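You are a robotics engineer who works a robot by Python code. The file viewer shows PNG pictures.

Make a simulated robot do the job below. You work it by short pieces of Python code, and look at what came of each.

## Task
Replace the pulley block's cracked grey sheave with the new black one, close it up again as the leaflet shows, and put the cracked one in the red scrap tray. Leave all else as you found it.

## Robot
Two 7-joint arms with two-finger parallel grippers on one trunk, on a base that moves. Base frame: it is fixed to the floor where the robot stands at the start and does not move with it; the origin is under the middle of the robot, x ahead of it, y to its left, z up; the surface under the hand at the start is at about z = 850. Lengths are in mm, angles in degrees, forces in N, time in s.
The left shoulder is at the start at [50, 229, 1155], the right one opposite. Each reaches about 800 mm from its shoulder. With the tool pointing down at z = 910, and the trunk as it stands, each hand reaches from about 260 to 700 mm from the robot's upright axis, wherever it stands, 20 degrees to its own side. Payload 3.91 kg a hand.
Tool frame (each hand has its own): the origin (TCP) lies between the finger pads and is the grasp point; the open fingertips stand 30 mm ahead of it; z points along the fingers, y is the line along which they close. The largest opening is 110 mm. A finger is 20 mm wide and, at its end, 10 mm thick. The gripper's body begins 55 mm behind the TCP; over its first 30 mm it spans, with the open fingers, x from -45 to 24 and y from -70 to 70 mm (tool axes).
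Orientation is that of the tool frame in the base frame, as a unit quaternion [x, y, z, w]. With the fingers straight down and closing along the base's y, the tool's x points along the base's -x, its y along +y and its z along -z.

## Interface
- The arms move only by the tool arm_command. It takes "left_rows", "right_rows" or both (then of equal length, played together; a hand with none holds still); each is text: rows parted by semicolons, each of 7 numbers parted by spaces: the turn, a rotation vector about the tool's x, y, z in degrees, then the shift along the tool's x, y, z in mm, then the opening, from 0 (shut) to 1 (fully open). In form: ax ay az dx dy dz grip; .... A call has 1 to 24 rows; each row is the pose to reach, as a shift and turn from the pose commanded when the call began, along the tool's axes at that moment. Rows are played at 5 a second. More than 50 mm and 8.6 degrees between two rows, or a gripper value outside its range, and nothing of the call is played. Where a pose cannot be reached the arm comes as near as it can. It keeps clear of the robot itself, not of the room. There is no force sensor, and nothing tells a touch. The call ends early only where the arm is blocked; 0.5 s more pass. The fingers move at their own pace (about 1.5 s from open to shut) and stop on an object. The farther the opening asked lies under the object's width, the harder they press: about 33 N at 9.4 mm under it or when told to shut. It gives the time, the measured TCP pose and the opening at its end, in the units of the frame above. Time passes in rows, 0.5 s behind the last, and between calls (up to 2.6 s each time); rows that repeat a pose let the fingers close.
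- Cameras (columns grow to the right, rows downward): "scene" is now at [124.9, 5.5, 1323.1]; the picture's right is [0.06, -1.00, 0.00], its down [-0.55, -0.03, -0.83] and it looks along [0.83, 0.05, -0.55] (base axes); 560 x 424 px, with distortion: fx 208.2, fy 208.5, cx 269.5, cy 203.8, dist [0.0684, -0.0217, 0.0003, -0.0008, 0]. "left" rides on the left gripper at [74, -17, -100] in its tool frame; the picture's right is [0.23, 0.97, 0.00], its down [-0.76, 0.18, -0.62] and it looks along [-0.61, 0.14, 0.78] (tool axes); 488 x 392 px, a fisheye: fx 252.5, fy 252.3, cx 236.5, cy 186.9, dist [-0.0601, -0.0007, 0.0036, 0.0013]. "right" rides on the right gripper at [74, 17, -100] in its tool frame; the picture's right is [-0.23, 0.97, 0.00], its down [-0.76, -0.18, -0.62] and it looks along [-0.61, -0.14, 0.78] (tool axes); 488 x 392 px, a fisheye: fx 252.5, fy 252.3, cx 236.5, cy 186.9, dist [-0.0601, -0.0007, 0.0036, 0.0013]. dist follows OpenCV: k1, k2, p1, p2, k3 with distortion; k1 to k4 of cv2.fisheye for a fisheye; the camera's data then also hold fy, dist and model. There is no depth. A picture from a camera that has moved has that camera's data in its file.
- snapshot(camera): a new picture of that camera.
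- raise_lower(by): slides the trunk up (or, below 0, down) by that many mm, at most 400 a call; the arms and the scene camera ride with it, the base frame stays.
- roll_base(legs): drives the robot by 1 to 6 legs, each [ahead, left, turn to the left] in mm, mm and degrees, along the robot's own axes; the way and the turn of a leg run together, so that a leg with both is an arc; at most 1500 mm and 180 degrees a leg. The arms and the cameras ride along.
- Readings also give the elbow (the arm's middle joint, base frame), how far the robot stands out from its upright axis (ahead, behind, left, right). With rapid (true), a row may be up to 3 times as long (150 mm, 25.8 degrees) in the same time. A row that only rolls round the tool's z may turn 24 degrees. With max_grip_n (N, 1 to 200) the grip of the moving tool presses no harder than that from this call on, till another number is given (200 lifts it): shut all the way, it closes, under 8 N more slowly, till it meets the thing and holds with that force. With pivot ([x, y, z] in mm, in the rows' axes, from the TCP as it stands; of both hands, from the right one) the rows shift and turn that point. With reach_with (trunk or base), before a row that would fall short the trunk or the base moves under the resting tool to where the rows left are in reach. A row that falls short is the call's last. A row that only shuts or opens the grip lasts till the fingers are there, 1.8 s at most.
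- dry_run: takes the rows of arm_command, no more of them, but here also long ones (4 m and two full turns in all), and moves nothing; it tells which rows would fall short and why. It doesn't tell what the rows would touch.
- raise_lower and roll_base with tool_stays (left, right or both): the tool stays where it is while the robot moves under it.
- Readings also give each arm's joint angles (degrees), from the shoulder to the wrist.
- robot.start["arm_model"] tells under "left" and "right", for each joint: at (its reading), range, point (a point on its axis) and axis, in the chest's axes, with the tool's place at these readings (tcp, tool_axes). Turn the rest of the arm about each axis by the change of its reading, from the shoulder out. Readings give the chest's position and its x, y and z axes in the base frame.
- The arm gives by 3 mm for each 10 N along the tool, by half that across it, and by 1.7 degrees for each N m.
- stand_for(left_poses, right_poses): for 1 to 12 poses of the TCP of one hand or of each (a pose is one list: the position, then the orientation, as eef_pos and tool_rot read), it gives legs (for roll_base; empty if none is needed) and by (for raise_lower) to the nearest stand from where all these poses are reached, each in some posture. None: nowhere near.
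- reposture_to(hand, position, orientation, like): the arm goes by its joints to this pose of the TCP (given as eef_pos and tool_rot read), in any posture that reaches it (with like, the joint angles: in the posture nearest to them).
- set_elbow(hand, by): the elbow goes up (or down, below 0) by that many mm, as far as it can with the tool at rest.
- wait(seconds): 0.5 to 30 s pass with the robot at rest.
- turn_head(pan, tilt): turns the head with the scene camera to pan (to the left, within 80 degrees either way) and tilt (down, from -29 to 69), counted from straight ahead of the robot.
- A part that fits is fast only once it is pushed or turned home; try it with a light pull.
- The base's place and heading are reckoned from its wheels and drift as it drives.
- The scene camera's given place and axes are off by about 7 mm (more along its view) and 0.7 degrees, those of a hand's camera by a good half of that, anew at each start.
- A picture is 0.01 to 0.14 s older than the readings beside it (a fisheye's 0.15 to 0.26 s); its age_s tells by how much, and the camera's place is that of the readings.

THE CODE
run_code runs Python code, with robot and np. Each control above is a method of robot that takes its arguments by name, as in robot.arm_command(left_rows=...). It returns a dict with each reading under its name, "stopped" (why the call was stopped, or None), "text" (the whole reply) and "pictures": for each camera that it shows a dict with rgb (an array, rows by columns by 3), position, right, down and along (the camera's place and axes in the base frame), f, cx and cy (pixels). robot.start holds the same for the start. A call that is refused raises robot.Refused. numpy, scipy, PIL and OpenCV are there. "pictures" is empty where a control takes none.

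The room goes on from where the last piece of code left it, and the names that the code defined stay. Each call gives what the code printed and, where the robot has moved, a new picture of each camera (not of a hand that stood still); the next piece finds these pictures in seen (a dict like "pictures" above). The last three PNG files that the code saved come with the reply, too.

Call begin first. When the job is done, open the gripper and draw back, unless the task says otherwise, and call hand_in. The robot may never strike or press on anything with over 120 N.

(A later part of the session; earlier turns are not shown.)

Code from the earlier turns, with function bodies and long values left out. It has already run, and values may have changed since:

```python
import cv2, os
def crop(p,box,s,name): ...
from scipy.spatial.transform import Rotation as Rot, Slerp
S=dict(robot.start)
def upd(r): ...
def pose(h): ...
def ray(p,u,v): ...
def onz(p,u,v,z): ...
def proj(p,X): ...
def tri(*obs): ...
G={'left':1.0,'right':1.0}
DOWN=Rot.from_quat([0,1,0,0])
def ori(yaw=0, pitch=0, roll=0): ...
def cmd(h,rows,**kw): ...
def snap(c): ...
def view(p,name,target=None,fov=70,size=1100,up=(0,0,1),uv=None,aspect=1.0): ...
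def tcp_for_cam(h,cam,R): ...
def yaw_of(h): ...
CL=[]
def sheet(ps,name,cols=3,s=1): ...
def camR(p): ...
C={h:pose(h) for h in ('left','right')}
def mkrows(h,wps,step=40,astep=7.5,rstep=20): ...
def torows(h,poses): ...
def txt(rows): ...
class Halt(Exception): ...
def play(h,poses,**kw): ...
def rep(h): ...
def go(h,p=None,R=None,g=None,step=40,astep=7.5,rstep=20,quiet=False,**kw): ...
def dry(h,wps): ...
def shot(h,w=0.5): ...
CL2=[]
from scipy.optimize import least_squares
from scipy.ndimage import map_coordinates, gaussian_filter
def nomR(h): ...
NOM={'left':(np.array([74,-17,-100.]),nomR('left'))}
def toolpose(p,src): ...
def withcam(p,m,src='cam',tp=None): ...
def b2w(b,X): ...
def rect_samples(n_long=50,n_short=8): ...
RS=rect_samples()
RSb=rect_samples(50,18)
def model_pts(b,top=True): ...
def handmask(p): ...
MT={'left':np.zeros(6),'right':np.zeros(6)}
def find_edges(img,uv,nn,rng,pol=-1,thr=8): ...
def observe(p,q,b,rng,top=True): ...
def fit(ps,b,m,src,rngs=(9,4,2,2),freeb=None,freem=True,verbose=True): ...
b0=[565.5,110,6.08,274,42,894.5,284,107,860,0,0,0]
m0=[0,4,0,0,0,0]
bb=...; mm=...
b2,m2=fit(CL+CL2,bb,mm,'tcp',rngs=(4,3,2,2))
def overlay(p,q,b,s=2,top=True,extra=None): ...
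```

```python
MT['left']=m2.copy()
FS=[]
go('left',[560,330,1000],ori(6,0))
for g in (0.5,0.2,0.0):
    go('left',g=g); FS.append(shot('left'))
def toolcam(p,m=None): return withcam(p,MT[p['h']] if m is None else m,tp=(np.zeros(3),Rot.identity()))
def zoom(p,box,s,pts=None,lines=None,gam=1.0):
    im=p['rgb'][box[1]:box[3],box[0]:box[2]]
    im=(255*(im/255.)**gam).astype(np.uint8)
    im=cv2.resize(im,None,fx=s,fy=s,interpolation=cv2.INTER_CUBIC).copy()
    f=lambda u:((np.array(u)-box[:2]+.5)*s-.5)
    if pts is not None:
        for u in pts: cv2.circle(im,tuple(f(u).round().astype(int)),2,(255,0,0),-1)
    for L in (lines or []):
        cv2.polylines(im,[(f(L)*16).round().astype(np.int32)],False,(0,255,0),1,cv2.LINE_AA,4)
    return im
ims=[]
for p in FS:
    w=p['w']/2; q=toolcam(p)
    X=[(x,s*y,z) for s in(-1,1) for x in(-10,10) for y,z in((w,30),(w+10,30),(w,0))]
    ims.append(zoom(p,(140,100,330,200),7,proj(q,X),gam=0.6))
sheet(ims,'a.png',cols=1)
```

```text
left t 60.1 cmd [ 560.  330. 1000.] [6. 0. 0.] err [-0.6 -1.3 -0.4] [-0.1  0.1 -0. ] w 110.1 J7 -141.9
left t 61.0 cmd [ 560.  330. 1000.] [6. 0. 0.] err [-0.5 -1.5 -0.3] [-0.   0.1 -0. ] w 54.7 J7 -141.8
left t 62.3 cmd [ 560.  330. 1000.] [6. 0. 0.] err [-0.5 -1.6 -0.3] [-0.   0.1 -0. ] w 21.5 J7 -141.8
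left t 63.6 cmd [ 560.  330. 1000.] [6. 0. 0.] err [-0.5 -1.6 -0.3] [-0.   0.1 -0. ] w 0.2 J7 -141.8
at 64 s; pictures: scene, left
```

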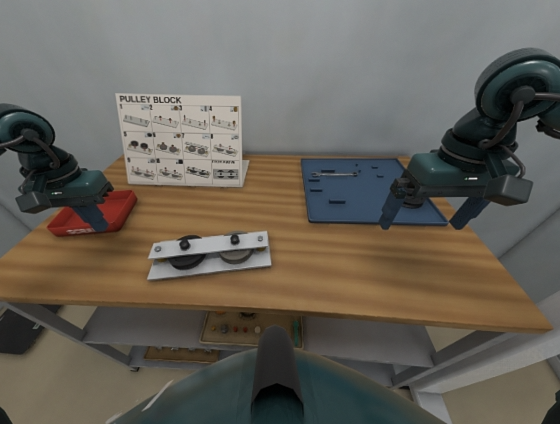

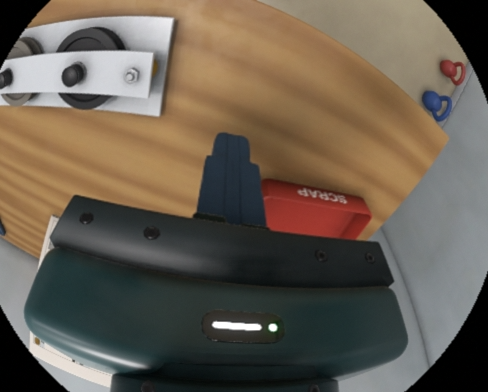

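View /workdir/runs/start0/a.png

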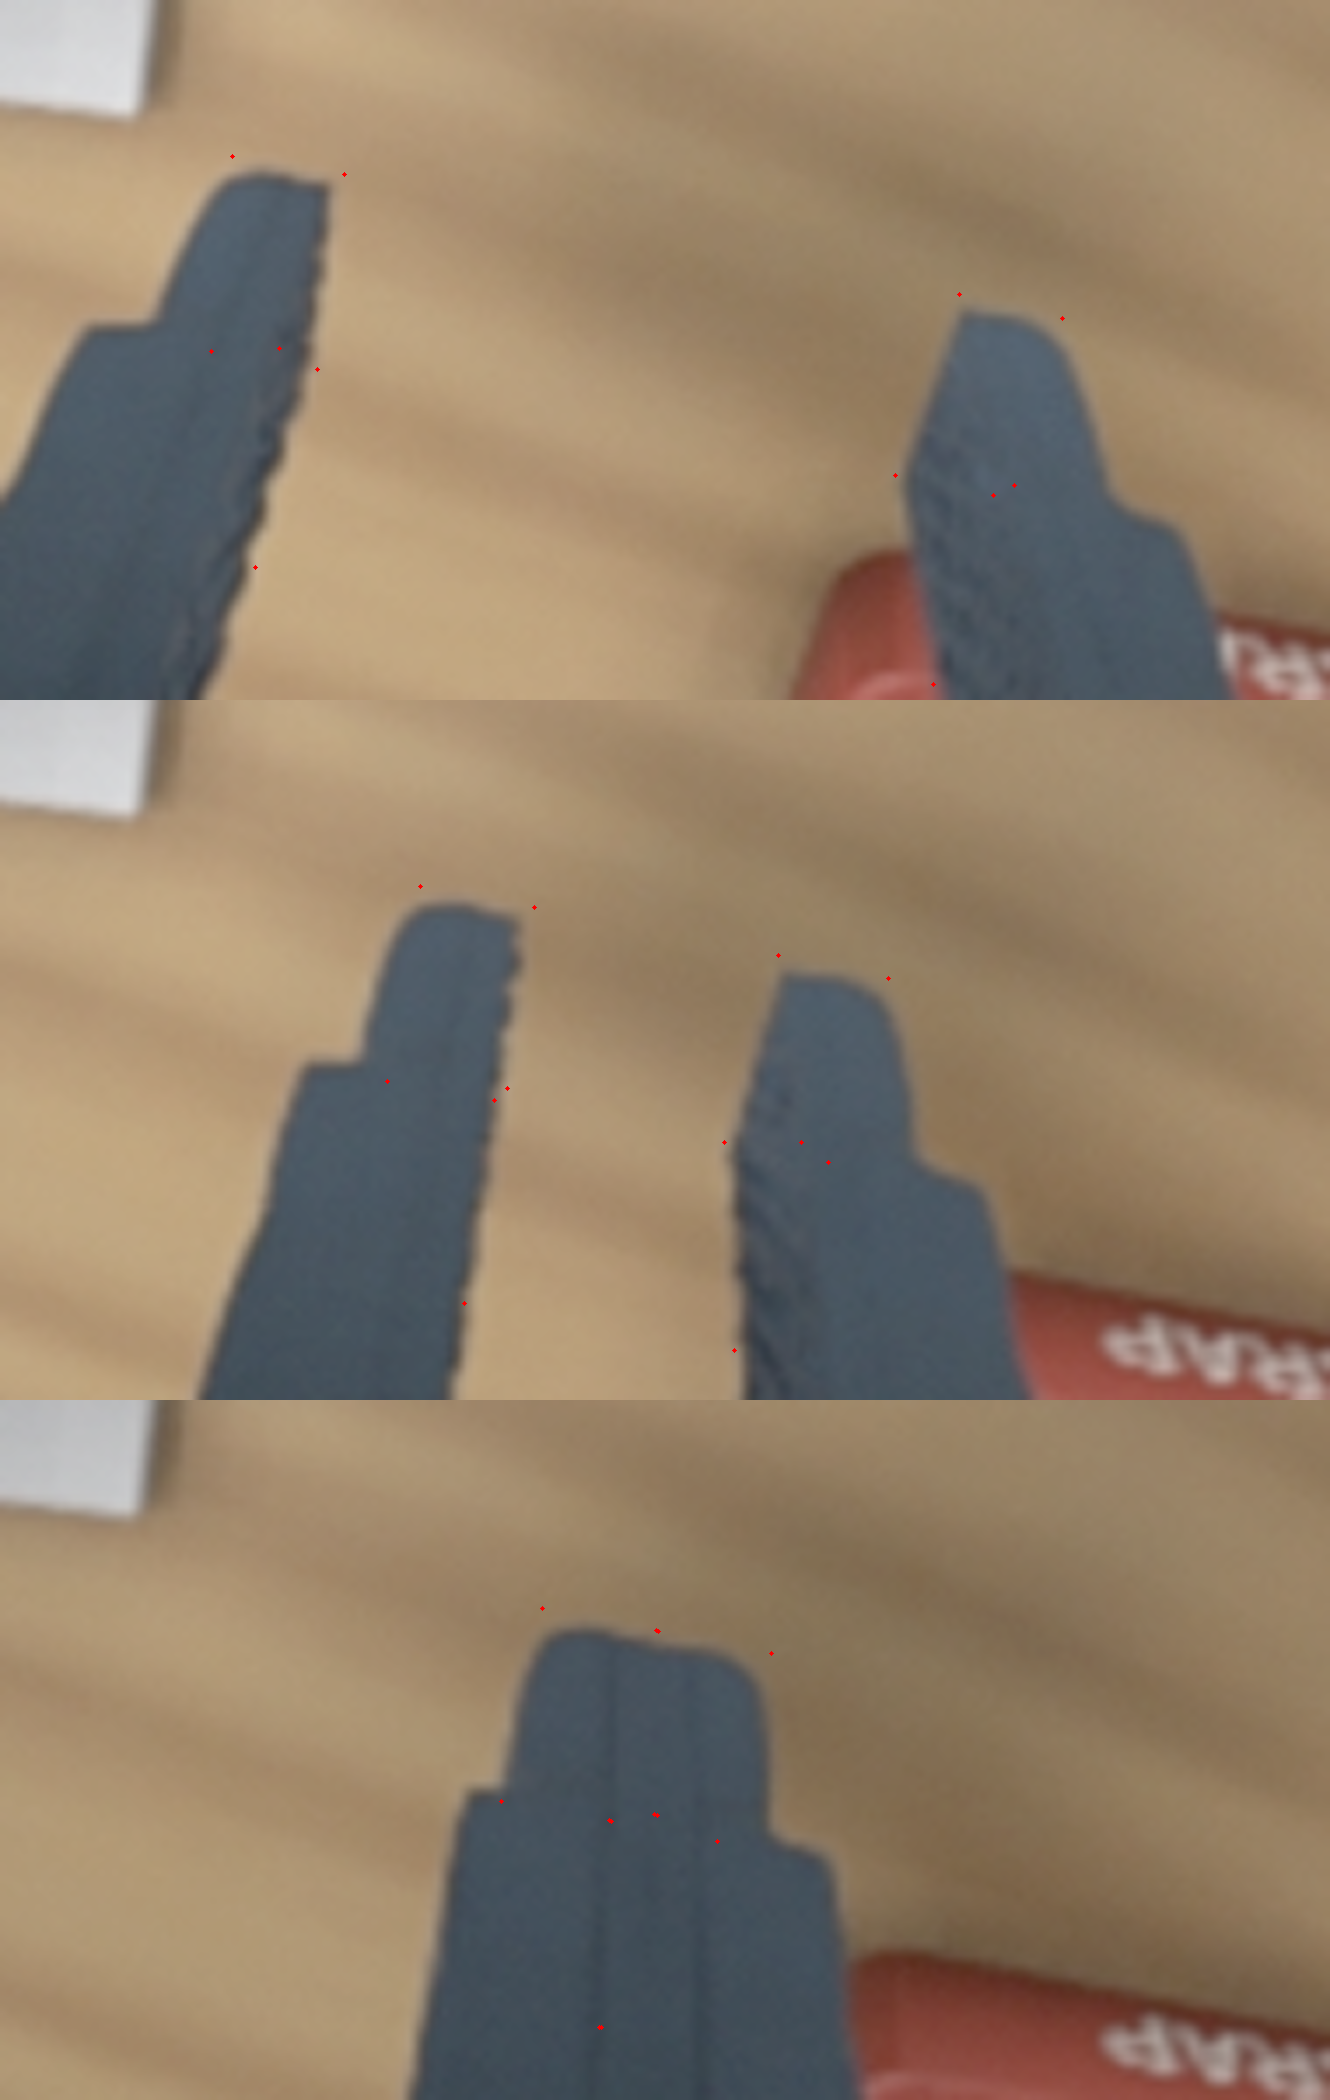

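```python
go('left',[480,400,1060],ori(20,0),g=1.0)
CR=[]
go('right',[540,-100,1040],ori(6,0))
for pp,y,pt in [([566,110,1020],6,0),([590,110,1050],6,-10),([560,110,1000],6,15),([590,50,975],6,0),([566,80,1010],-50,0),([566,80,980],-84,0),([566,90,1020],-130,0),([540,110,1020],-174,0),([570,50,975],-174,0),([550,90,1000],-174,-15),([566,110,1020],-220,0),([570,110,985],-264,0)]:
    go('right',pp,ori(y,pt)); CR.append(shot('right'))
sheet(CR,'a.png',cols=4)
```

```text
left t 65.6 cmd [ 480.  400. 1060.] [20.  0.  0.] err [ 0.7 -1.   0.4] [ 0.2  0.4 -0.1] w 107.7 J7 -136.4
right t 67.3 cmd [ 540. -100. 1040.] [6. 0. 0.] err [ 0.9  0.6 -1. ] [0.1 0.1 0.2] w 110.2 J7 -109.0
right t 69.0 cmd [ 566.  110. 1020.] [6. 0. 0.] err [ 0.3  1.5 -1.8] [0.1 0.1 0.2] w 110.2 J7 -111.7
right t 70.4 cmd [ 590.  110. 1050.] [ 6. 10.  0.] err [ 1.   1.7 -0.8] [0.4 0.2 0.2] w 110.2 J7 -126.5
right t 72.2 cmd [ 560.  110. 1000.] [  6. -15.   0.] err [ 1.4  0.7 -0.1] [ 0.4 -0.2 -0.1] w 110.2 J7 -97.4
right t 73.5 cmd [590.  50. 975.] [6. 0. 0.] err [ 0.5  1.7 -0.4] [0.2 0.  0.1] w 110.2 J7 -113.5
right t 76.0 cmd [ 566.   80. 1010.] [-50.   0.   0.] err [ 1.2  1.2 -0.7] [ 0.3  0.1 -0.2] w 110.2 J7 -54.7
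right t 77.8 cmd [566.  80. 980.] [-84.   0.   0.] err [ 1.1  2.5 -1.7] [ 0.1 -0.1  0. ] w 110.2 J7 -20.9
right t 80.0 cmd [ 566.   90. 1020.] [-130.    0.    0.] err [-0.6  0.7 -1.5] [ 0.2 -0.1  0.1] w 110.2 J7 22.5
right t 82.0 cmd [ 540.  110. 1020.] [-174.    0.    0.] err [ 0.7  0.4 -1. ] [-0.1 -0.3 -0. ] w 110.2 J7 68.5
right t 83.5 cmd [570.  50. 975.] [-174.    0.    0.] err [-0.1  0.9  0.2] [ 0.  -0.2  0.3] w 110.2 J7 65.6
right t 84.8 cmd [ 550.   90. 1000.] [-174.   15.    0.] err [-0.3  0.7 -1.5] [ 0.1 -0.3  0.3] w 110.2 J7 81.1
right t 87.0 cmd [ 566.  110. 1020.] [140.   0.   0.] err [-0.3  1.1 -0.9] [ 0.1 -0.  -0.3] w 110.2 J7 108.8
right t 89.1 cmd [570. 110. 985.] [96.  0.  0.] err [ 0.1  1.4 -1. ] [0.1 0.1 0.1] w 110.2 J7 150.6
at 90 s; pictures: scene, right, left, a.png
```

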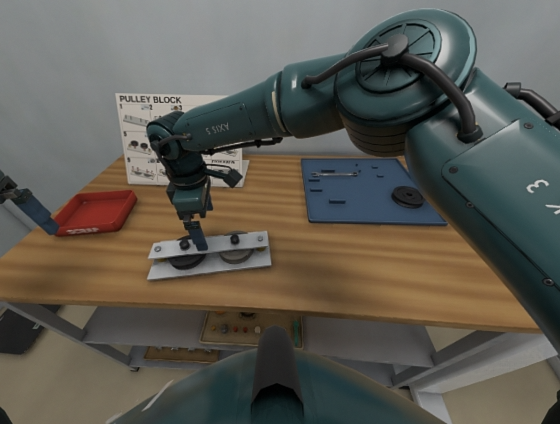

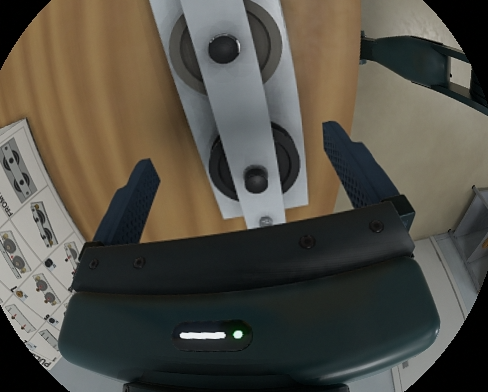

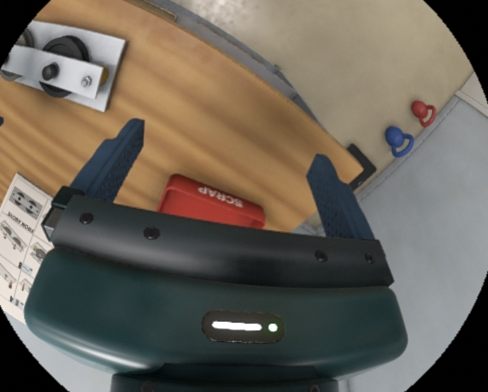

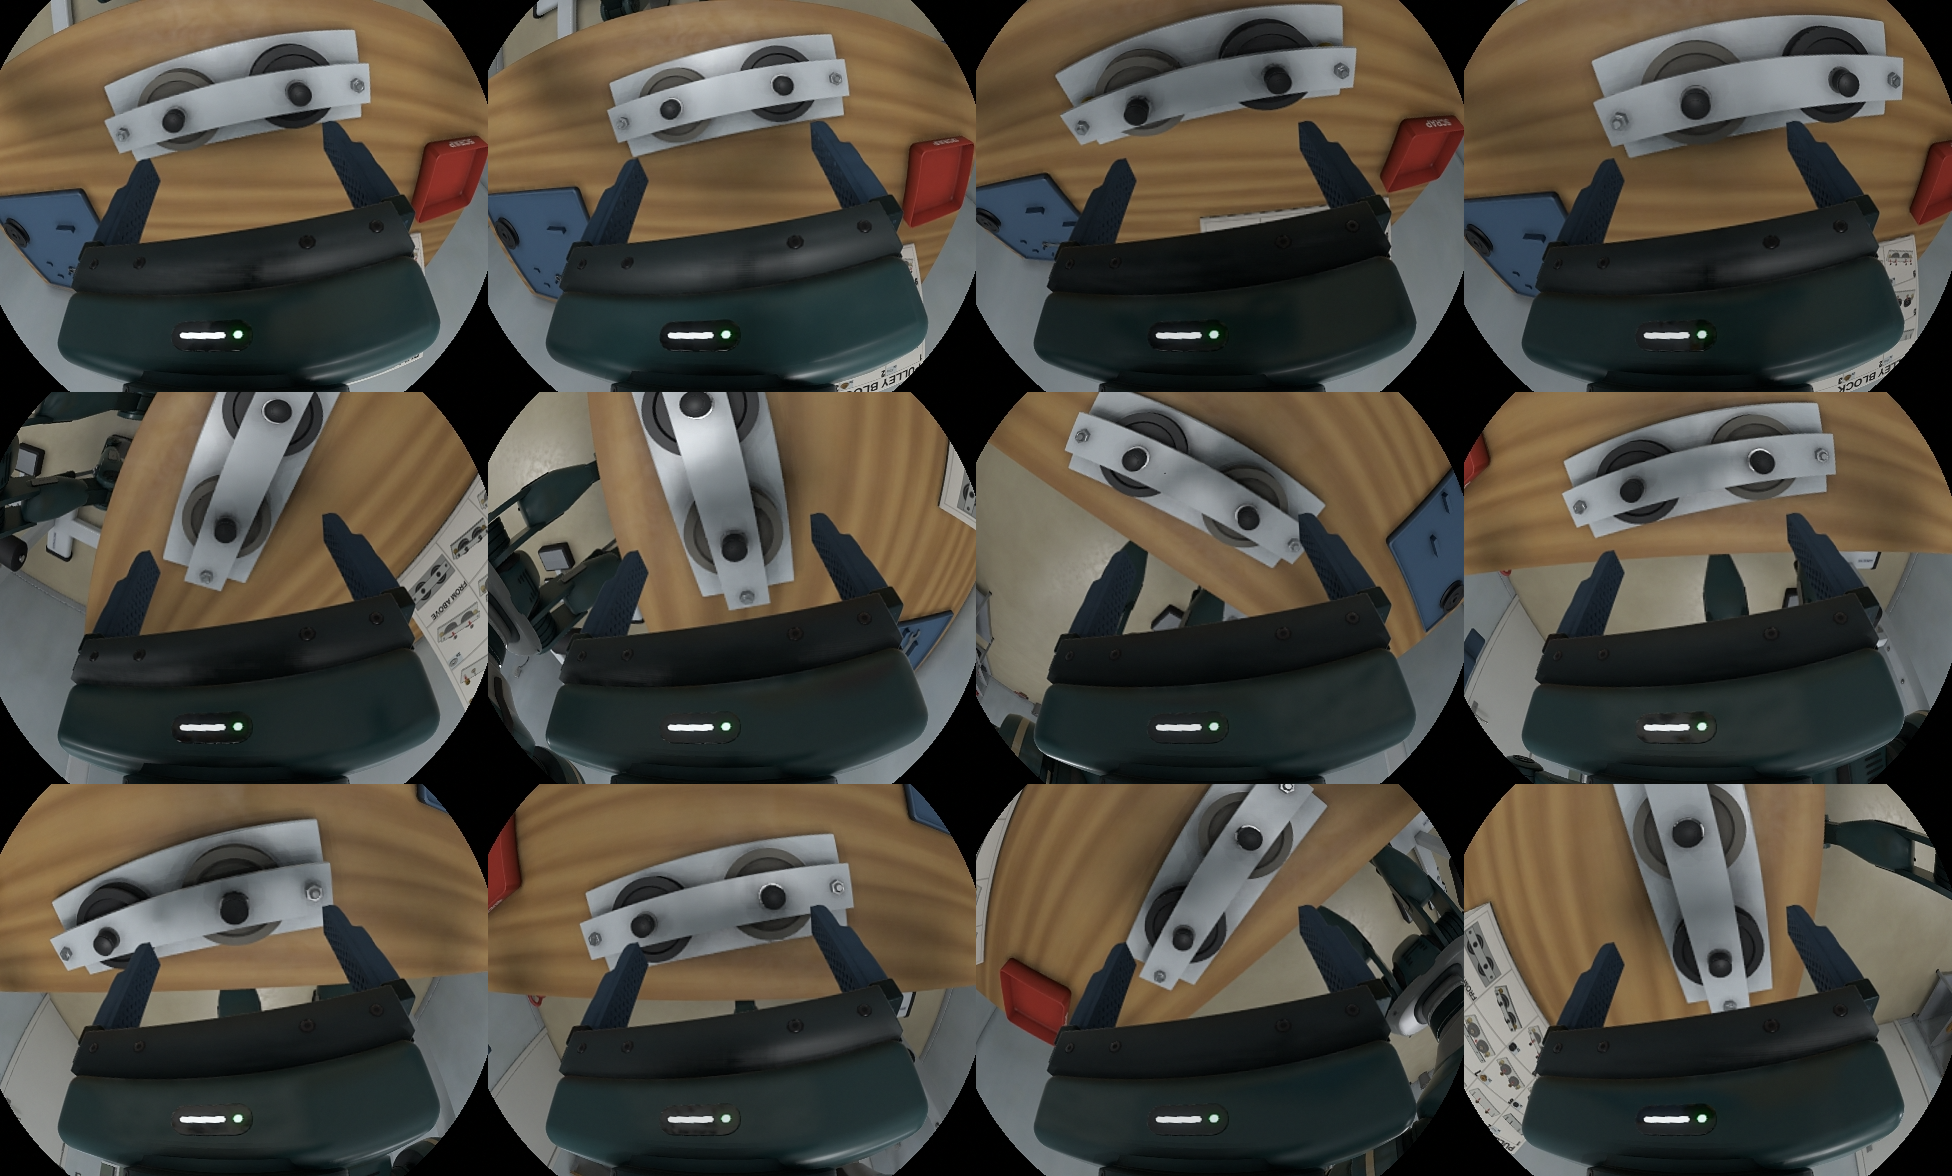

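```python
NOM['right']=(np.array([74,17,-100.]),nomR('right'))
_,mr=fit(CR,b2,np.zeros(6),'tcp',rngs=(12,8,5,3),freeb=[])
br,mr=fit(CR,b2,mr,'tcp',rngs=(3,2,2))
MT['right']=mr.copy()
for p in CL+CL2+CR: p.pop('mask',None)
from scipy.sparse import lil_matrix
def pert(tp,d): return tp[0]+d[:3],Rot.from_rotvec(d[3:],degrees=True)*tp[1]
def joint(ps,b,sig=(0.5,0.12),its=2):
    b=np.array(b,float); D=np.zeros((len(ps),6)); m={h:MT[h].copy() for h in MT}
    W=np.r_[[1/sig[0]]*3,[1/sig[1]]*3]
    for it in range(its):
        obs=[observe(p,withcam(p,m[p['h']],tp=pert(toolpose(p,'tcp'),d)),b,2) for p,d in zip(ps,D)]
        def res(x):
            bb=x[:12]; mm={'left':x[12:18],'right':x[18:24]}; DD=x[24:].reshape(-1,6); X=model_pts(bb)[0]
            r=[((proj(withcam(p,mm[p['h']],tp=pert(toolpose(p,'tcp'),d)),X[i])-e)*n_).sum(1)/0.4 for p,d,(i,e,n_) in zip(ps,DD,obs)]
            return np.concatenate(r+[(DD*W).ravel()])
        nr=[len(o[0]) for o in obs]; Sp=lil_matrix((sum(nr)+D.size,24+D.size),dtype=int); k=0
        for j,n_ in enumerate(nr): Sp[k:k+n_,:24]=1; Sp[k:k+n_,24+6*j:30+6*j]=1; k+=n_
        for j in range(D.size): Sp[k+j,24+j]=1
        x=np.r_[b,m['left'],m['right'],D.ravel()]
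        from scipy.optimize._numdiff import approx_derivative
        for k_ in range(4):
            r=res(x); J=approx_derivative(res,x,method='2-point',abs_step=1e-4,sparsity=Sp.tocsr()).toarray()
            w=np.ones(len(r)); w[:sum(nr)]=1/np.sqrt(1+(r[:sum(nr)]/0.8)**2)
            Jw=J*w[:,None]; x=x-np.linalg.lstsq(Jw,r*w,rcond=None)[0]
        b=x[:12]; m={'left':x[12:18],'right':x[18:24]}; D=x[24:].reshape(-1,6)
    sd=np.sqrt(np.diag(np.linalg.inv(Jw.T@Jw)))
    print('rms px',np.sqrt(np.mean(res(x)[:sum(nr)]**2))*.4); print('b',b,'\nsd',sd[:12]); print(m,sd[12:24])
    return b,m,D
ALL=CL+CL2+CR
B,M_,D=joint(ALL,b2)
for p,d in zip(ALL,D):
    T,R=pert(toolpose(p,'tcp'),d); s=p['h'][0]+' tcp '+str(-d)
    for src in('cam','cmd'):
        if src=='cmd' and 'C' not in p: continue
        T2,R2=toolpose(p,src); s+=' %s %s'%(src,np.r_[T2-T,(R2*R.inv()).as_rotvec(degrees=True)])
    print(s)
```

```text
tcp b [564.94 111.57   5.99 278.68  43.87 897.44 288.49 109.24 862.95  -0.09  -0.02  -0.04] m [ 3.51  1.45 -5.11  0.04  0.09  0.16] 
  rms [0.27 0.45 0.97 0.54 0.17 1.2  0.32 0.85 0.27 0.47 0.35 0.5 ] [91, 212, 77, 147, 157, 147, 125, 157, 66, 169, 127, 160]
tcp b [565.55 111.23   5.62 277.45  43.69 897.52 286.03 108.27 864.27  -0.01  -0.02  -0.04] m [ 3.58  1.49 -3.98 -0.1  -0.09  0.54] 
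  rms [0.39 0.29 0.45 0.33 0.6  0.65 0.45 0.3  0.18 0.31 0.2  0.24] [91, 211, 77, 146, 156, 147, 127, 156, 65, 167, 125, 158]
rms px 0.15786070879726544
b [565.16 111.44   5.84 279.4   43.96 897.14 288.99 109.36 862.76  -0.06  -0.01  -0.01] 
sd [0.13 0.14 0.2  0.94 0.15 0.92 0.97 0.37 0.97 0.03 0.05 0.01]
{'left': array([ 2.36,  3.68, -7.09, -0.1 , -0.05,  0.53]), 'right': array([ 3.07,  1.8 , -5.33,  0.12, -0.07,  0.27])} [0.4  0.35 1.04 0.06 0.13 0.16 0.38 0.35 1.04 0.06 0.13 0.16]
l tcp [-0.38  0.29 -0.38  0.01  0.01  0.09] cam [ 1.42 -1.94  0.1   0.06  0.08  0.01]
l tcp [-0.13 -0.61 -0.49 -0.04  0.03 -0.  ] cam [ 1.7  -0.4   0.   -0.   -0.04 -0.03]
l tcp [-0.05 -0.    1.26  0.03 -0.03 -0.11] cam [ 0.19  0.24 -0.74  0.06 -0.01 -0.11]
l tcp [-0.38 -0.16 -0.31  0.02  0.06  0.1 ] cam [ 0.2   0.27 -1.8  -0.05  0.09 -0.01]
l tcp [ 0.03 -0.26  0.86 -0.02  0.02 -0.05] cam [ 0.51 -0.45 -0.14  0.    0.03 -0.06]
l tcp [-0.48  0.06  0.01  0.    0.06 -0.17] cam [-0.37 -0.02 -1.84  0.03  0.07 -0.11]
l tcp [ 0.35 -0.16  0.33 -0.02 -0.    0.07] cam [ 0.55 -1.11  0.27 -0.11 -0.04 -0.08] cmd [-0.95  0.94 -0.57  0.3  -0.   -0.25]
l tcp [-0.41  0.74 -1.09 -0.    0.07 -0.01] cam [-0.26 -1.08 -1.11  0.02 -0.04  0.06] cmd [-0.91  0.84 -0.19  0.14 -0.38 -0.09]
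l tcp [-0.26  0.35  0.17 -0.   -0.01  0.09] cam [-0.5  -0.84 -1.2   0.06  0.07  0.14] cmd [-1.56  1.15  0.37  0.37 -0.26 -0.11]
l tcp [-0.54 -0.05 -0.41  0.09 -0.02  0.04] cam [-0.47  1.1   0.12 -0.02  0.01  0.  ] cmd [-0.54  1.45 -0.61  0.1  -0.18 -0.12]
l tcp [ 0.31 -0.06 -0.87  0.04  0.01  0.05] cam [ 0.26 -0.42  0.22  0.06 -0.    0.07] cmd [-0.89  0.74  0.13  0.17 -0.21  0.09]
l tcp [ 0.4   0.52 -0.3   0.04 -0.03 -0.04] cam [ 1.    0.19 -0.97  0.13  0.03  0.08] cmd [ 0.    0.62 -0.1   0.16 -0.25 -0.  ]
l tcp [-0.27  0.05  0.54  0.01  0.07  0.01] cam [ 1.2  -0.14 -0.88 -0.08  0.05 -0.06] cmd [-0.47  1.25 -0.36  0.15  0.02 -0.02]
l tcp [-0.04  0.01 -0.04  0.04  0.05 -0.01] cam [ 2.4   0.14 -2.4   0.05  0.09  0.08] cmd [-0.84  0.81 -0.44 -0.13 -0.15  0.23]
l tcp [-0.72 -0.31  0.62 -0.01  0.09 -0.07] cam [ 1.32 -0.58 -0.53 -0.04 -0.    0.01] cmd [-0.72  1.19 -0.98 -0.24 -0.04 -0.03]
r tcp [ 0.19 -0.14 -0.49  0.02 -0.05 -0.09] cam [ 1.59  1.13 -0.31 -0.02 -0.02 -0.  ] cmd [-0.41 -1.34  0.91 -0.32 -0.07 -0.17]
r tcp [ 0.2   0.3   0.57  0.02 -0.    0.02] cam [ 0.73  1.33 -1.22  0.07  0.05  0.01] cmd [-1.   -1.4   1.47 -0.39 -0.13 -0.04]
r tcp [ 0.55 -0.52  0.87 -0.06 -0.04 -0.08] cam [-0.24  2.09  0.19 -0.08  0.13 -0.1 ] cmd [-1.05 -1.02  0.77 -0.43  0.13 -0.14]
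r tcp [ 0.36 -0.28  0.68  0.05 -0.05  0.1 ] cam [ 1.06  1.03 -1.27  0.04 -0.02  0.09] cmd [-0.34 -2.18  1.28 -0.19  0.05  0.03]
r tcp [-0.12  0.18 -0.24  0.    0.   -0.09] cam [-0.49 -0.77 -1.16 -0.04  0.11 -0.05] cmd [-1.22 -1.02  0.56 -0.25 -0.   -0.03]
r tcp [ 0.66  0.84 -0.58  0.09 -0.03  0.06] cam [ 0.42 -0.66  0.47  0.1  -0.05 -0.07] cmd [-0.24 -1.66  0.82  0.    0.05 -0.1 ]
r tcp [-0.26 -0.43 -0.43 -0.07 -0.    0.1 ] cam [ 0.59 -0.29  0.48 -0.03  0.13  0.07] cmd [ 0.34 -1.13  1.27 -0.17  0.21 -0.06]
r tcp [ 0.64 -0.23 -0.07 -0.01 -0.06  0.04] cam [-0.76  0.49 -0.65 -0.05 -0.12  0.01] cmd [-0.26 -0.43  0.83 -0.03  0.17 -0.15]
r tcp [ 0.05  0.1   0.46  0.07  0.02 -0.01] cam [ 0.71  0.53 -0.92  0.06  0.04 -0.05] cmd [ 0.35 -1.1   0.06  0.06  0.25 -0.32]
r tcp [ 0.04  0.14 -1.03  0.03 -0.   -0.01] cam [-0.17  0.59 -0.74 -0.03  0.1  -0.04] cmd [ 0.24 -0.36  0.57 -0.08  0.18 -0.27]
r tcp [ 0.07 -0.12 -0.07 -0.04 -0.01  0.03] cam [-0.01  1.56 -0.6  -0.01  0.03  0.01] cmd [ 0.27 -1.32  1.23 -0.18  0.29  0.12]
r tcp [ 0.21 -0.24  0.44 -0.03 -0.02 -0.09] cam [ 0.39 -0.23 -0.78  0.13  0.08  0.08] cmd [ 0.11 -1.54  1.04  0.13 -0.01 -0.25]
at 90 s; pictures: none, as the robot has not moved
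```

```python
MT.update(M_)
dry('right',[([580,-30,990],ori(96,25)),([580,-20,965],ori(96,50))])
dry('right',[([560,-30,1000],ori(186,0)),([560,-30,1000],ori(276,0)),([560,-30,1000],ori(6,0)),([555,20,965],ori(6,50))])
```

```text
every row is in reach
right hand would fall short: row 5, 6, 7, 8 (row 5: joint 3, 7 at its end (1 is at the shoulder); short by 1.0 mm and 90.0 degrees; another posture of the arm reaches the last pose; with reach_with the robot looks for a place from which the rows are in reach)
at 90 s; pictures: scene
```

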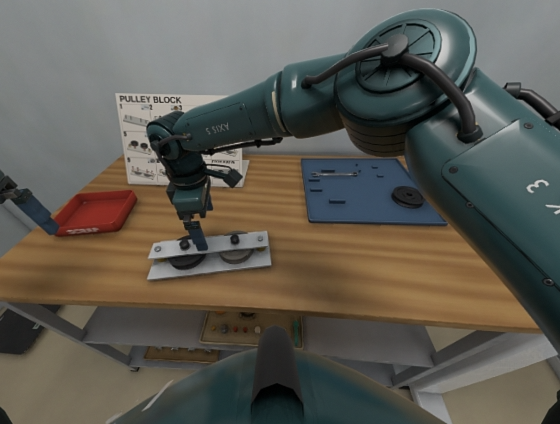

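```python
def torows(h,poses):
    p0,R0=C[h]; rows=[]; prev=np.zeros(3)
    for pi,Ri,g in poses:
        rv=(R0.inv()*Ri).as_rotvec(degrees=True); a=np.linalg.norm(rv)
        if a>1e-6:
            c=[rv/a*(a+k*360) for k in(-1,0,1)]; rv=min(c,key=lambda x:np.linalg.norm(x-prev))
        prev=rv; rows.append(list(rv)+list(R0.inv().apply(pi-p0))+[g])
    return rows
def cam(p):
    # best camera pose: mean of tcp reading and offset-corrected command
    return withcam(p,MT[p['h']],tp=best(p))
OFF={}
for h in('left','right'):
    ds=[]
    for p,d in zip(ALL,D):
        if p['h']==h and 'C' in p:
            T,R=pert(toolpose(p,'tcp'),d); ds.append(np.r_[T-p['C'][0],(R*p['C'][1].inv()).as_rotvec(degrees=True)])
    OFF[h]=np.mean(ds,0); print(h,OFF[h],np.std(ds,0))
def best(p):
    T,R=pert(p['C'],OFF[p['h']])
    if np.linalg.norm(T-p['tcp'])>2.5: return p['tcp'],p['R']
    return (T+p['tcp'])/2,p['R']
go('right',[580,-30,990],ori(96,25)); go('right',[580,-15,962],ori(96,50))
SV=[shot('right')]
view(cam(SV[0]),'a.png',target=(575,10,895),fov=45,size=1400,aspect=0.75);
```

```text
left [ 0.76 -1.    0.31 -0.11  0.16  0.03] [0.4  0.26 0.39 0.18 0.13 0.13]
right [ 0.27  1.21 -0.9   0.15 -0.09  0.11] [0.54 0.48 0.38 0.17 0.13 0.12]
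right t 90.9 cmd [580. -30. 990.] [ 96. -25.   0.] err [ 0.2  1.  -0.9] [ 0.5 -0.3 -0.1] w 110.2 J7 141.0
right t 92.6 cmd [580. -15. 962.] [ 96. -50.   0.] err [ 0.5  1.3 -1.7] [0.1 0.2 0.2] w 110.2 J7 121.9
at 93 s; pictures: scene, right, a.png
```

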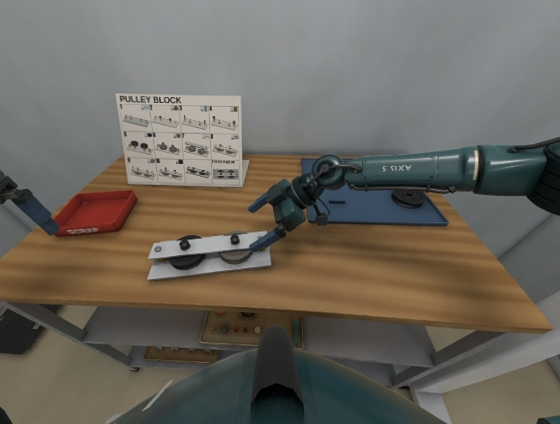

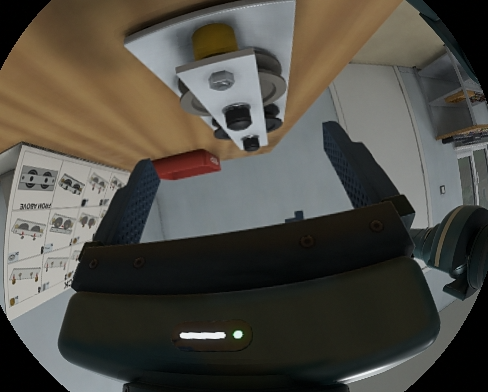

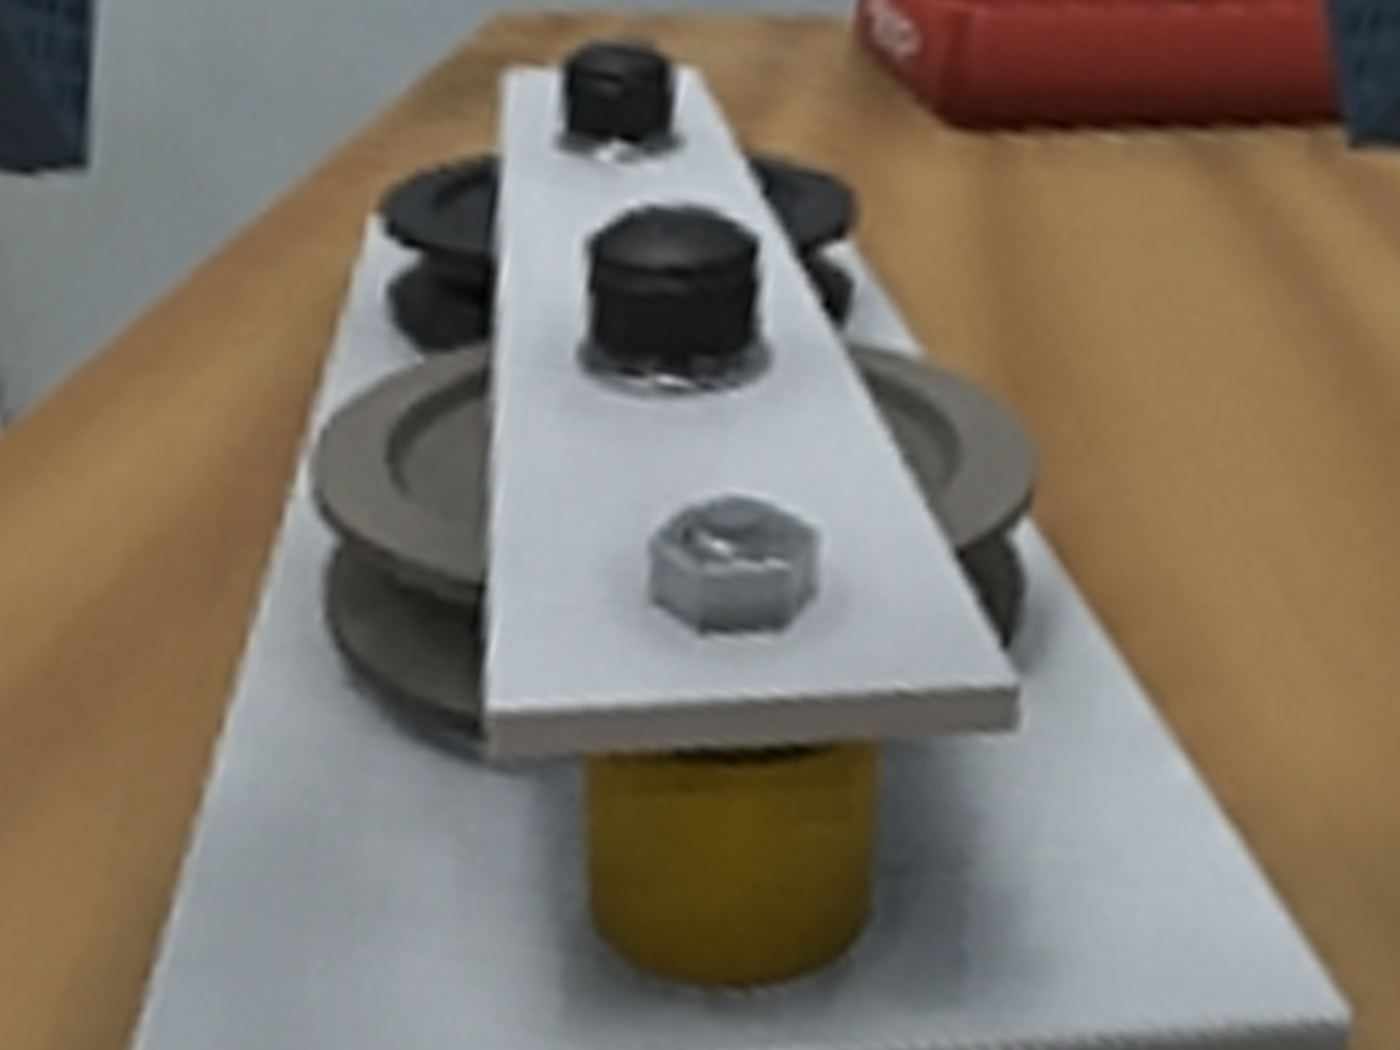

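```python
def vv(q,target,half=20,size=480,wires=(),up=None,gam=1.0,label=None):
    o=np.array(q['position']); target=np.array(target,float); dist=np.linalg.norm(target-o); d=(target-o)/dist
    up=np.array([0,0,1.]) if up is None else np.array(up,float)
    r_=np.cross(d,up); r_/=np.linalg.norm(r_); dn=np.cross(d,r_); f=size/2*dist/half
    uu,v_=np.meshgrid(np.arange(size)-size/2,np.arange(size)-size/2)
    X=o+(d*f+uu[...,None]*r_+v_[...,None]*dn).reshape(-1,3)
    m=proj(q,X).reshape(size,size,2).astype(np.float32)
    im=cv2.remap(q['rgb'],m[...,0],m[...,1],cv2.INTER_LANCZOS4)
    if gam!=1: im=(255*(im/255.)**gam).astype(np.uint8)
    for w in wires:
        col=(0,255,0)
        if isinstance(w,tuple): w,col=w
        Y=np.array(w)-o; u=np.c_[Y@r_,Y@dn]/(Y@d)[:,None]*f+size/2
        cv2.polylines(im,[(u*16).round().astype(np.int32)],False,col,1,cv2.LINE_AA,4)
    if label: cv2.putText(im,label,(5,18),0,0.55,(255,255,0),1,cv2.LINE_AA)
    return im
def circ(c,r,z=None,n=48,a0=0):
    a=np.radians(a0)+np.linspace(0,2*np.pi,n+1); return np.c_[c[0]+r*np.cos(a),c[1]+r*np.sin(a),np.full(n+1,c[2] if z is None else z)]
def hexw(c,z0,z1,ang,af=13):
    # ang: direction (deg about z) of a flat's normal
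    a=circ(c,af/np.sqrt(3),z0,6,ang+30); b=circ(c,af/np.sqrt(3),z1,6,ang+30)
    return [a,b]+[np.array([a[i],b[i]]) for i in range(6)]
CQ=[withcam(p,MT[p['h']],tp=pert(toolpose(p,'tcp'),d)) for p,d in zip(ALL,D)]
def stud(y,z=0): return b2w(B,[0,y,z])[0]
ZT=B[5]
s0=cam(SV[0])
nR=stud(-122,ZT)
w=[circ(nR,7.5,ZT),circ(nR,7.5,ZT+6.5),circ(nR,4,ZT+8.5)]
cR=stud(-58,ZT); w2=[circ(cR,12,ZT+2),circ(cR,10,ZT+2),circ(cR,10,ZT+15)]
ims=[vv(q,nR+[0,0,3],16,wires=w) for q in (s0,CQ[18],CQ[23],CQ[20])]+[vv(q,cR+[0,0,6],24,wires=w2) for q in (s0,CQ[18],CQ[23],CQ[20])]
sheet(ims,'a.png',cols=4)
```

```text
at 93 s; pictures: a.png
```

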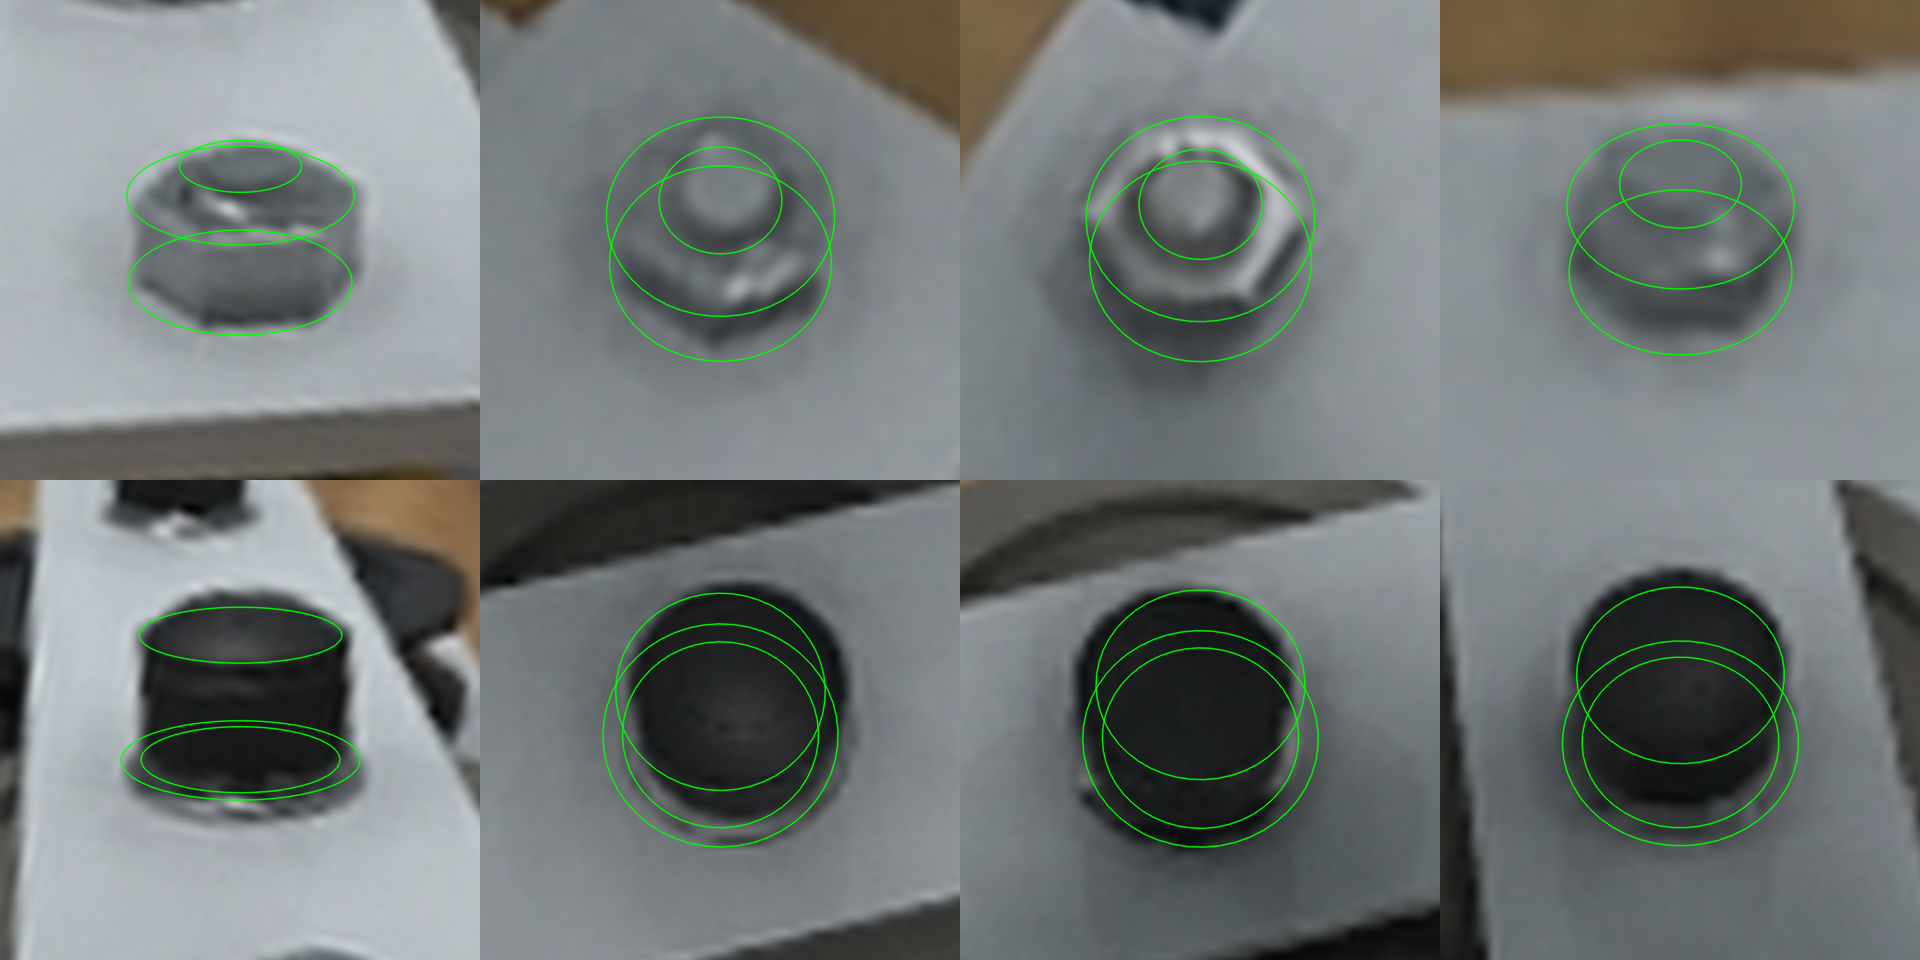

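```python
def ortho(q,c,half=14,size=400,wires=(),gam=1.0,label=None):
    s=(np.arange(size)-size/2)*2*half/size
    X=np.stack([c[0]-s[:,None]+0*s[None,:],c[1]-s[None,:]+0*s[:,None],np.full((size,size),c[2])],-1).reshape(-1,3)
    m=proj(q,X).reshape(size,size,2).astype(np.float32)
    im=cv2.remap(q['rgb'],m[...,0],m[...,1],cv2.INTER_LANCZOS4)
    if gam!=1: im=(255*(im/255.)**gam).astype(np.uint8)
    return drawo(im,c,half,wires,label,q)
def drawo(im,c,half,wires,label=None,q=None):
    size=im.shape[0]; im=np.ascontiguousarray(im)
    for w in wires:
        col=(0,255,0)
        if isinstance(w,tuple): w,col=w
        w=np.array(w,float)
        if q is not None:
            o=q['position']; w=o+(w-o)*((c[2]-o[2])/(w[:,2]-o[2]))[:,None]
        u=np.c_[c[1]-w[:,1],c[0]-w[:,0]]*size/2/half+size/2
        cv2.polylines(im,[(u*16).round().astype(np.int32)],False,col,1,cv2.LINE_AA,4)
    if label: cv2.putText(im,label,(5,18),0,0.55,(255,255,0),1,cv2.LINE_AA)
    return im
def vis(q,X):
    u=proj(q,X)[0]
    if not(8<u[0]<480 and 8<u[1]<384): return False
    if 'mask' not in q: q['mask']=handmask(q)
    return q['mask'][int(u[1])-6:int(u[1])+7,int(u[0])-6:int(u[0])+7].max()==0
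ims=[]
for y in(-122.3,122.3):
    c=stud(y,ZT+6.3); qs=sorted([q for q in CQ if vis(q,c)],key=lambda q:np.linalg.norm(q['position']-c))
    av=np.mean([ortho(q,c) for q in qs],0); av=((av-av.min())/(av.max()-av.min())*255).astype(np.uint8)
    ims+=[drawo(av,c,14,[circ(c,7.5),circ(c,4)])]+[ortho(q,c) for q in qs[:4]]
sheet(ims,'a.png',cols=5)
```

```text
at 93 s; pictures: a.png
```

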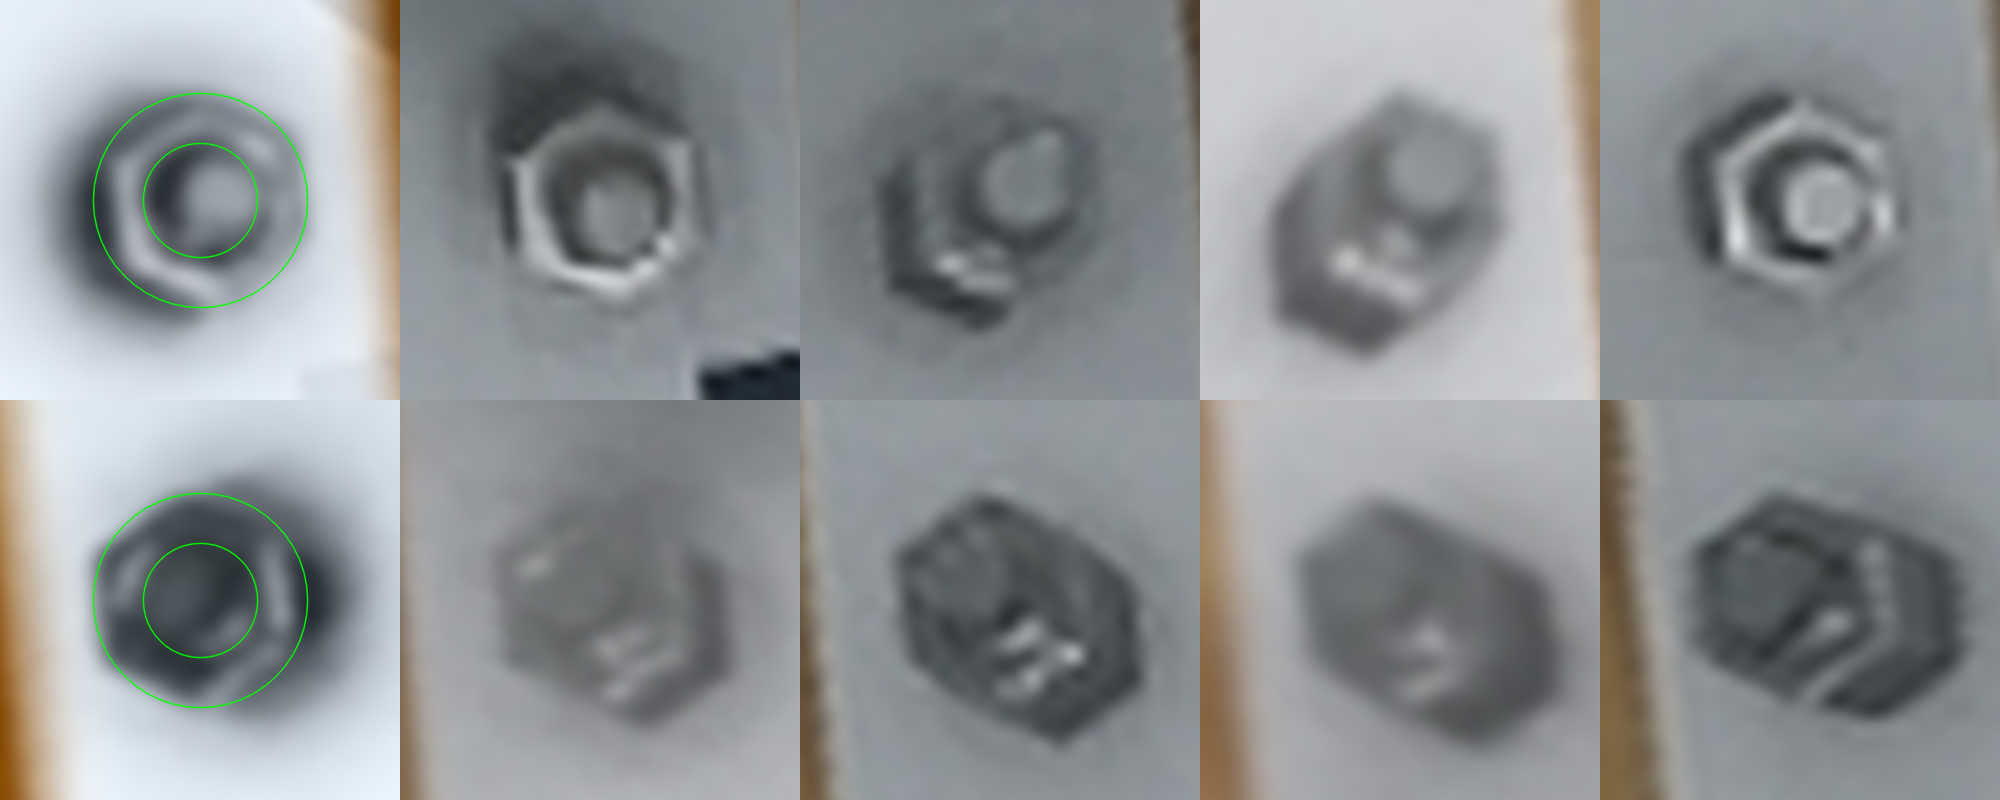

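```python
def W(h,p): return np.array(p,float)-OFF[h][:3]     # true position -> command
def oriT(h,yaw,pitch=0,roll=0): return Rot.from_rotvec(-OFF[h][3:],degrees=True)*ori(yaw,pitch,roll)
YAW={'right':-264.,'left':20.}
def turn(h,yaw,p=None,g=None,rstep=20,**kw):
    # go to unwrapped yaw, tool down
    y0=YAW[h]; p0=C[h][0]; p=p0 if p is None else W(h,p)
    n=max(1,int(np.ceil(abs(yaw-y0)/90)))
    wps=[(p0+(p-p0)*i/n,oriT(h,y0+(yaw-y0)*i/n),g) for i in range(1,n+1)]
    r=play(h,mkrows(h,wps,rstep=rstep),**kw); YAW[h]=yaw; return r
def mv(h,p,g=None,step=40,**kw): return go(h,W(h,p),None,g,step=step,quiet=True,**kw)
def here(h): return C[h][0]+OFF[h][:3]
def err(h): return pose(h)[0]-here(h)
BY=B[2]
go('right',[575,0,1000],ori(96,0),quiet=True)
turn('right',BY-120); turn('right',BY,g=0); 
mv('right',stud(0,ZT+60)); mv('right',stud(0,ZT+36),step=15); rep('right')
for dz in np.arange(34,25.9,-1):
    mv('right',stud(0,ZT+dz)); print(dz,err('right'),S['right_grip_width'])
    if err('right')[2]>2.6: break
mv('right',stud(0,ZT+34)); print(err('right'))
```

```text
right t 101.9 cmd [564.9 110.2 934. ] [ 5.7  0.1 -0.1] err [-0.5  0.6  0.7] [ 0.2 -0.1  0. ] w 0.0 J7 -109.8
34.0 [-0.66 -0.24  0.26] 0.0
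33.0 [-0.06 -1.24  0.76] 0.0
32.0 [-0.36 -0.44 -0.54] 0.0
31.0 [0.24 0.86 0.46] 0.0
30.0 [0.64 0.66 0.46] 0.0
29.0 [0.64 0.66 1.46] 0.0
28.0 [0.54 0.66 2.46] 0.0
27.0 [0.54 0.56 3.46] 0.0
[-1.56  0.26  1.06]
at 106 s; pictures: scene, right
```

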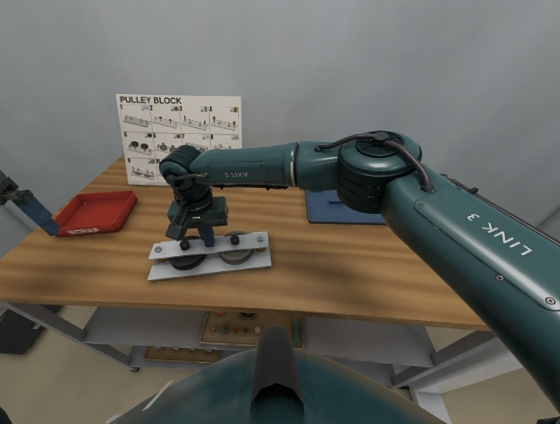

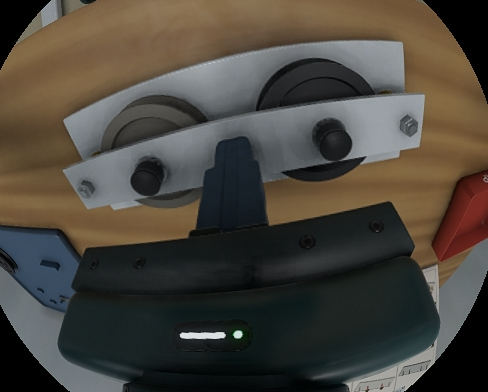

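```python
SY={'RE':-122.4,'RA':-59.9,'LA':59.9,'LE':122.4}
mv('right',stud(0,ZT+70),g=0.2)
mv('right',stud(SY['RE'],ZT+70))
turn('right',BY-120)
mv('right',stud(SY['RE'],ZT+45),step=15)
mv('right',stud(SY['RE'],ZT+31),step=5); rep('right')
p=shot('right'); q=cam(p)
c=stud(SY['RE'],ZT)
def fingw(q,T=None):
    T,R=best(q) if T is None else T; w=q['w']/2
    return [(T+R.apply([[9,s*w,10],[9,s*w,30],[-9,s*w,30],[-9,s*w,10]]),(255,0,0)) for s in(-1,1)]
sheet([vv(q,c+[0,0,3],25,600,wires=hexw(c,ZT,ZT+6.5,BY+90)+fingw(q)),vv(q,c+[0,0,3],25,600)],'a.png',cols=2)
```

```text
right t 111.5 cmd [577.3 -11.5 929. ] [-114.3   -0.2   -0. ] err [-0.6  3.  -0.6] [0.1 0.  0.2] w 21.9 J7 9.6
at 112 s; pictures: scene, right, a.png
```

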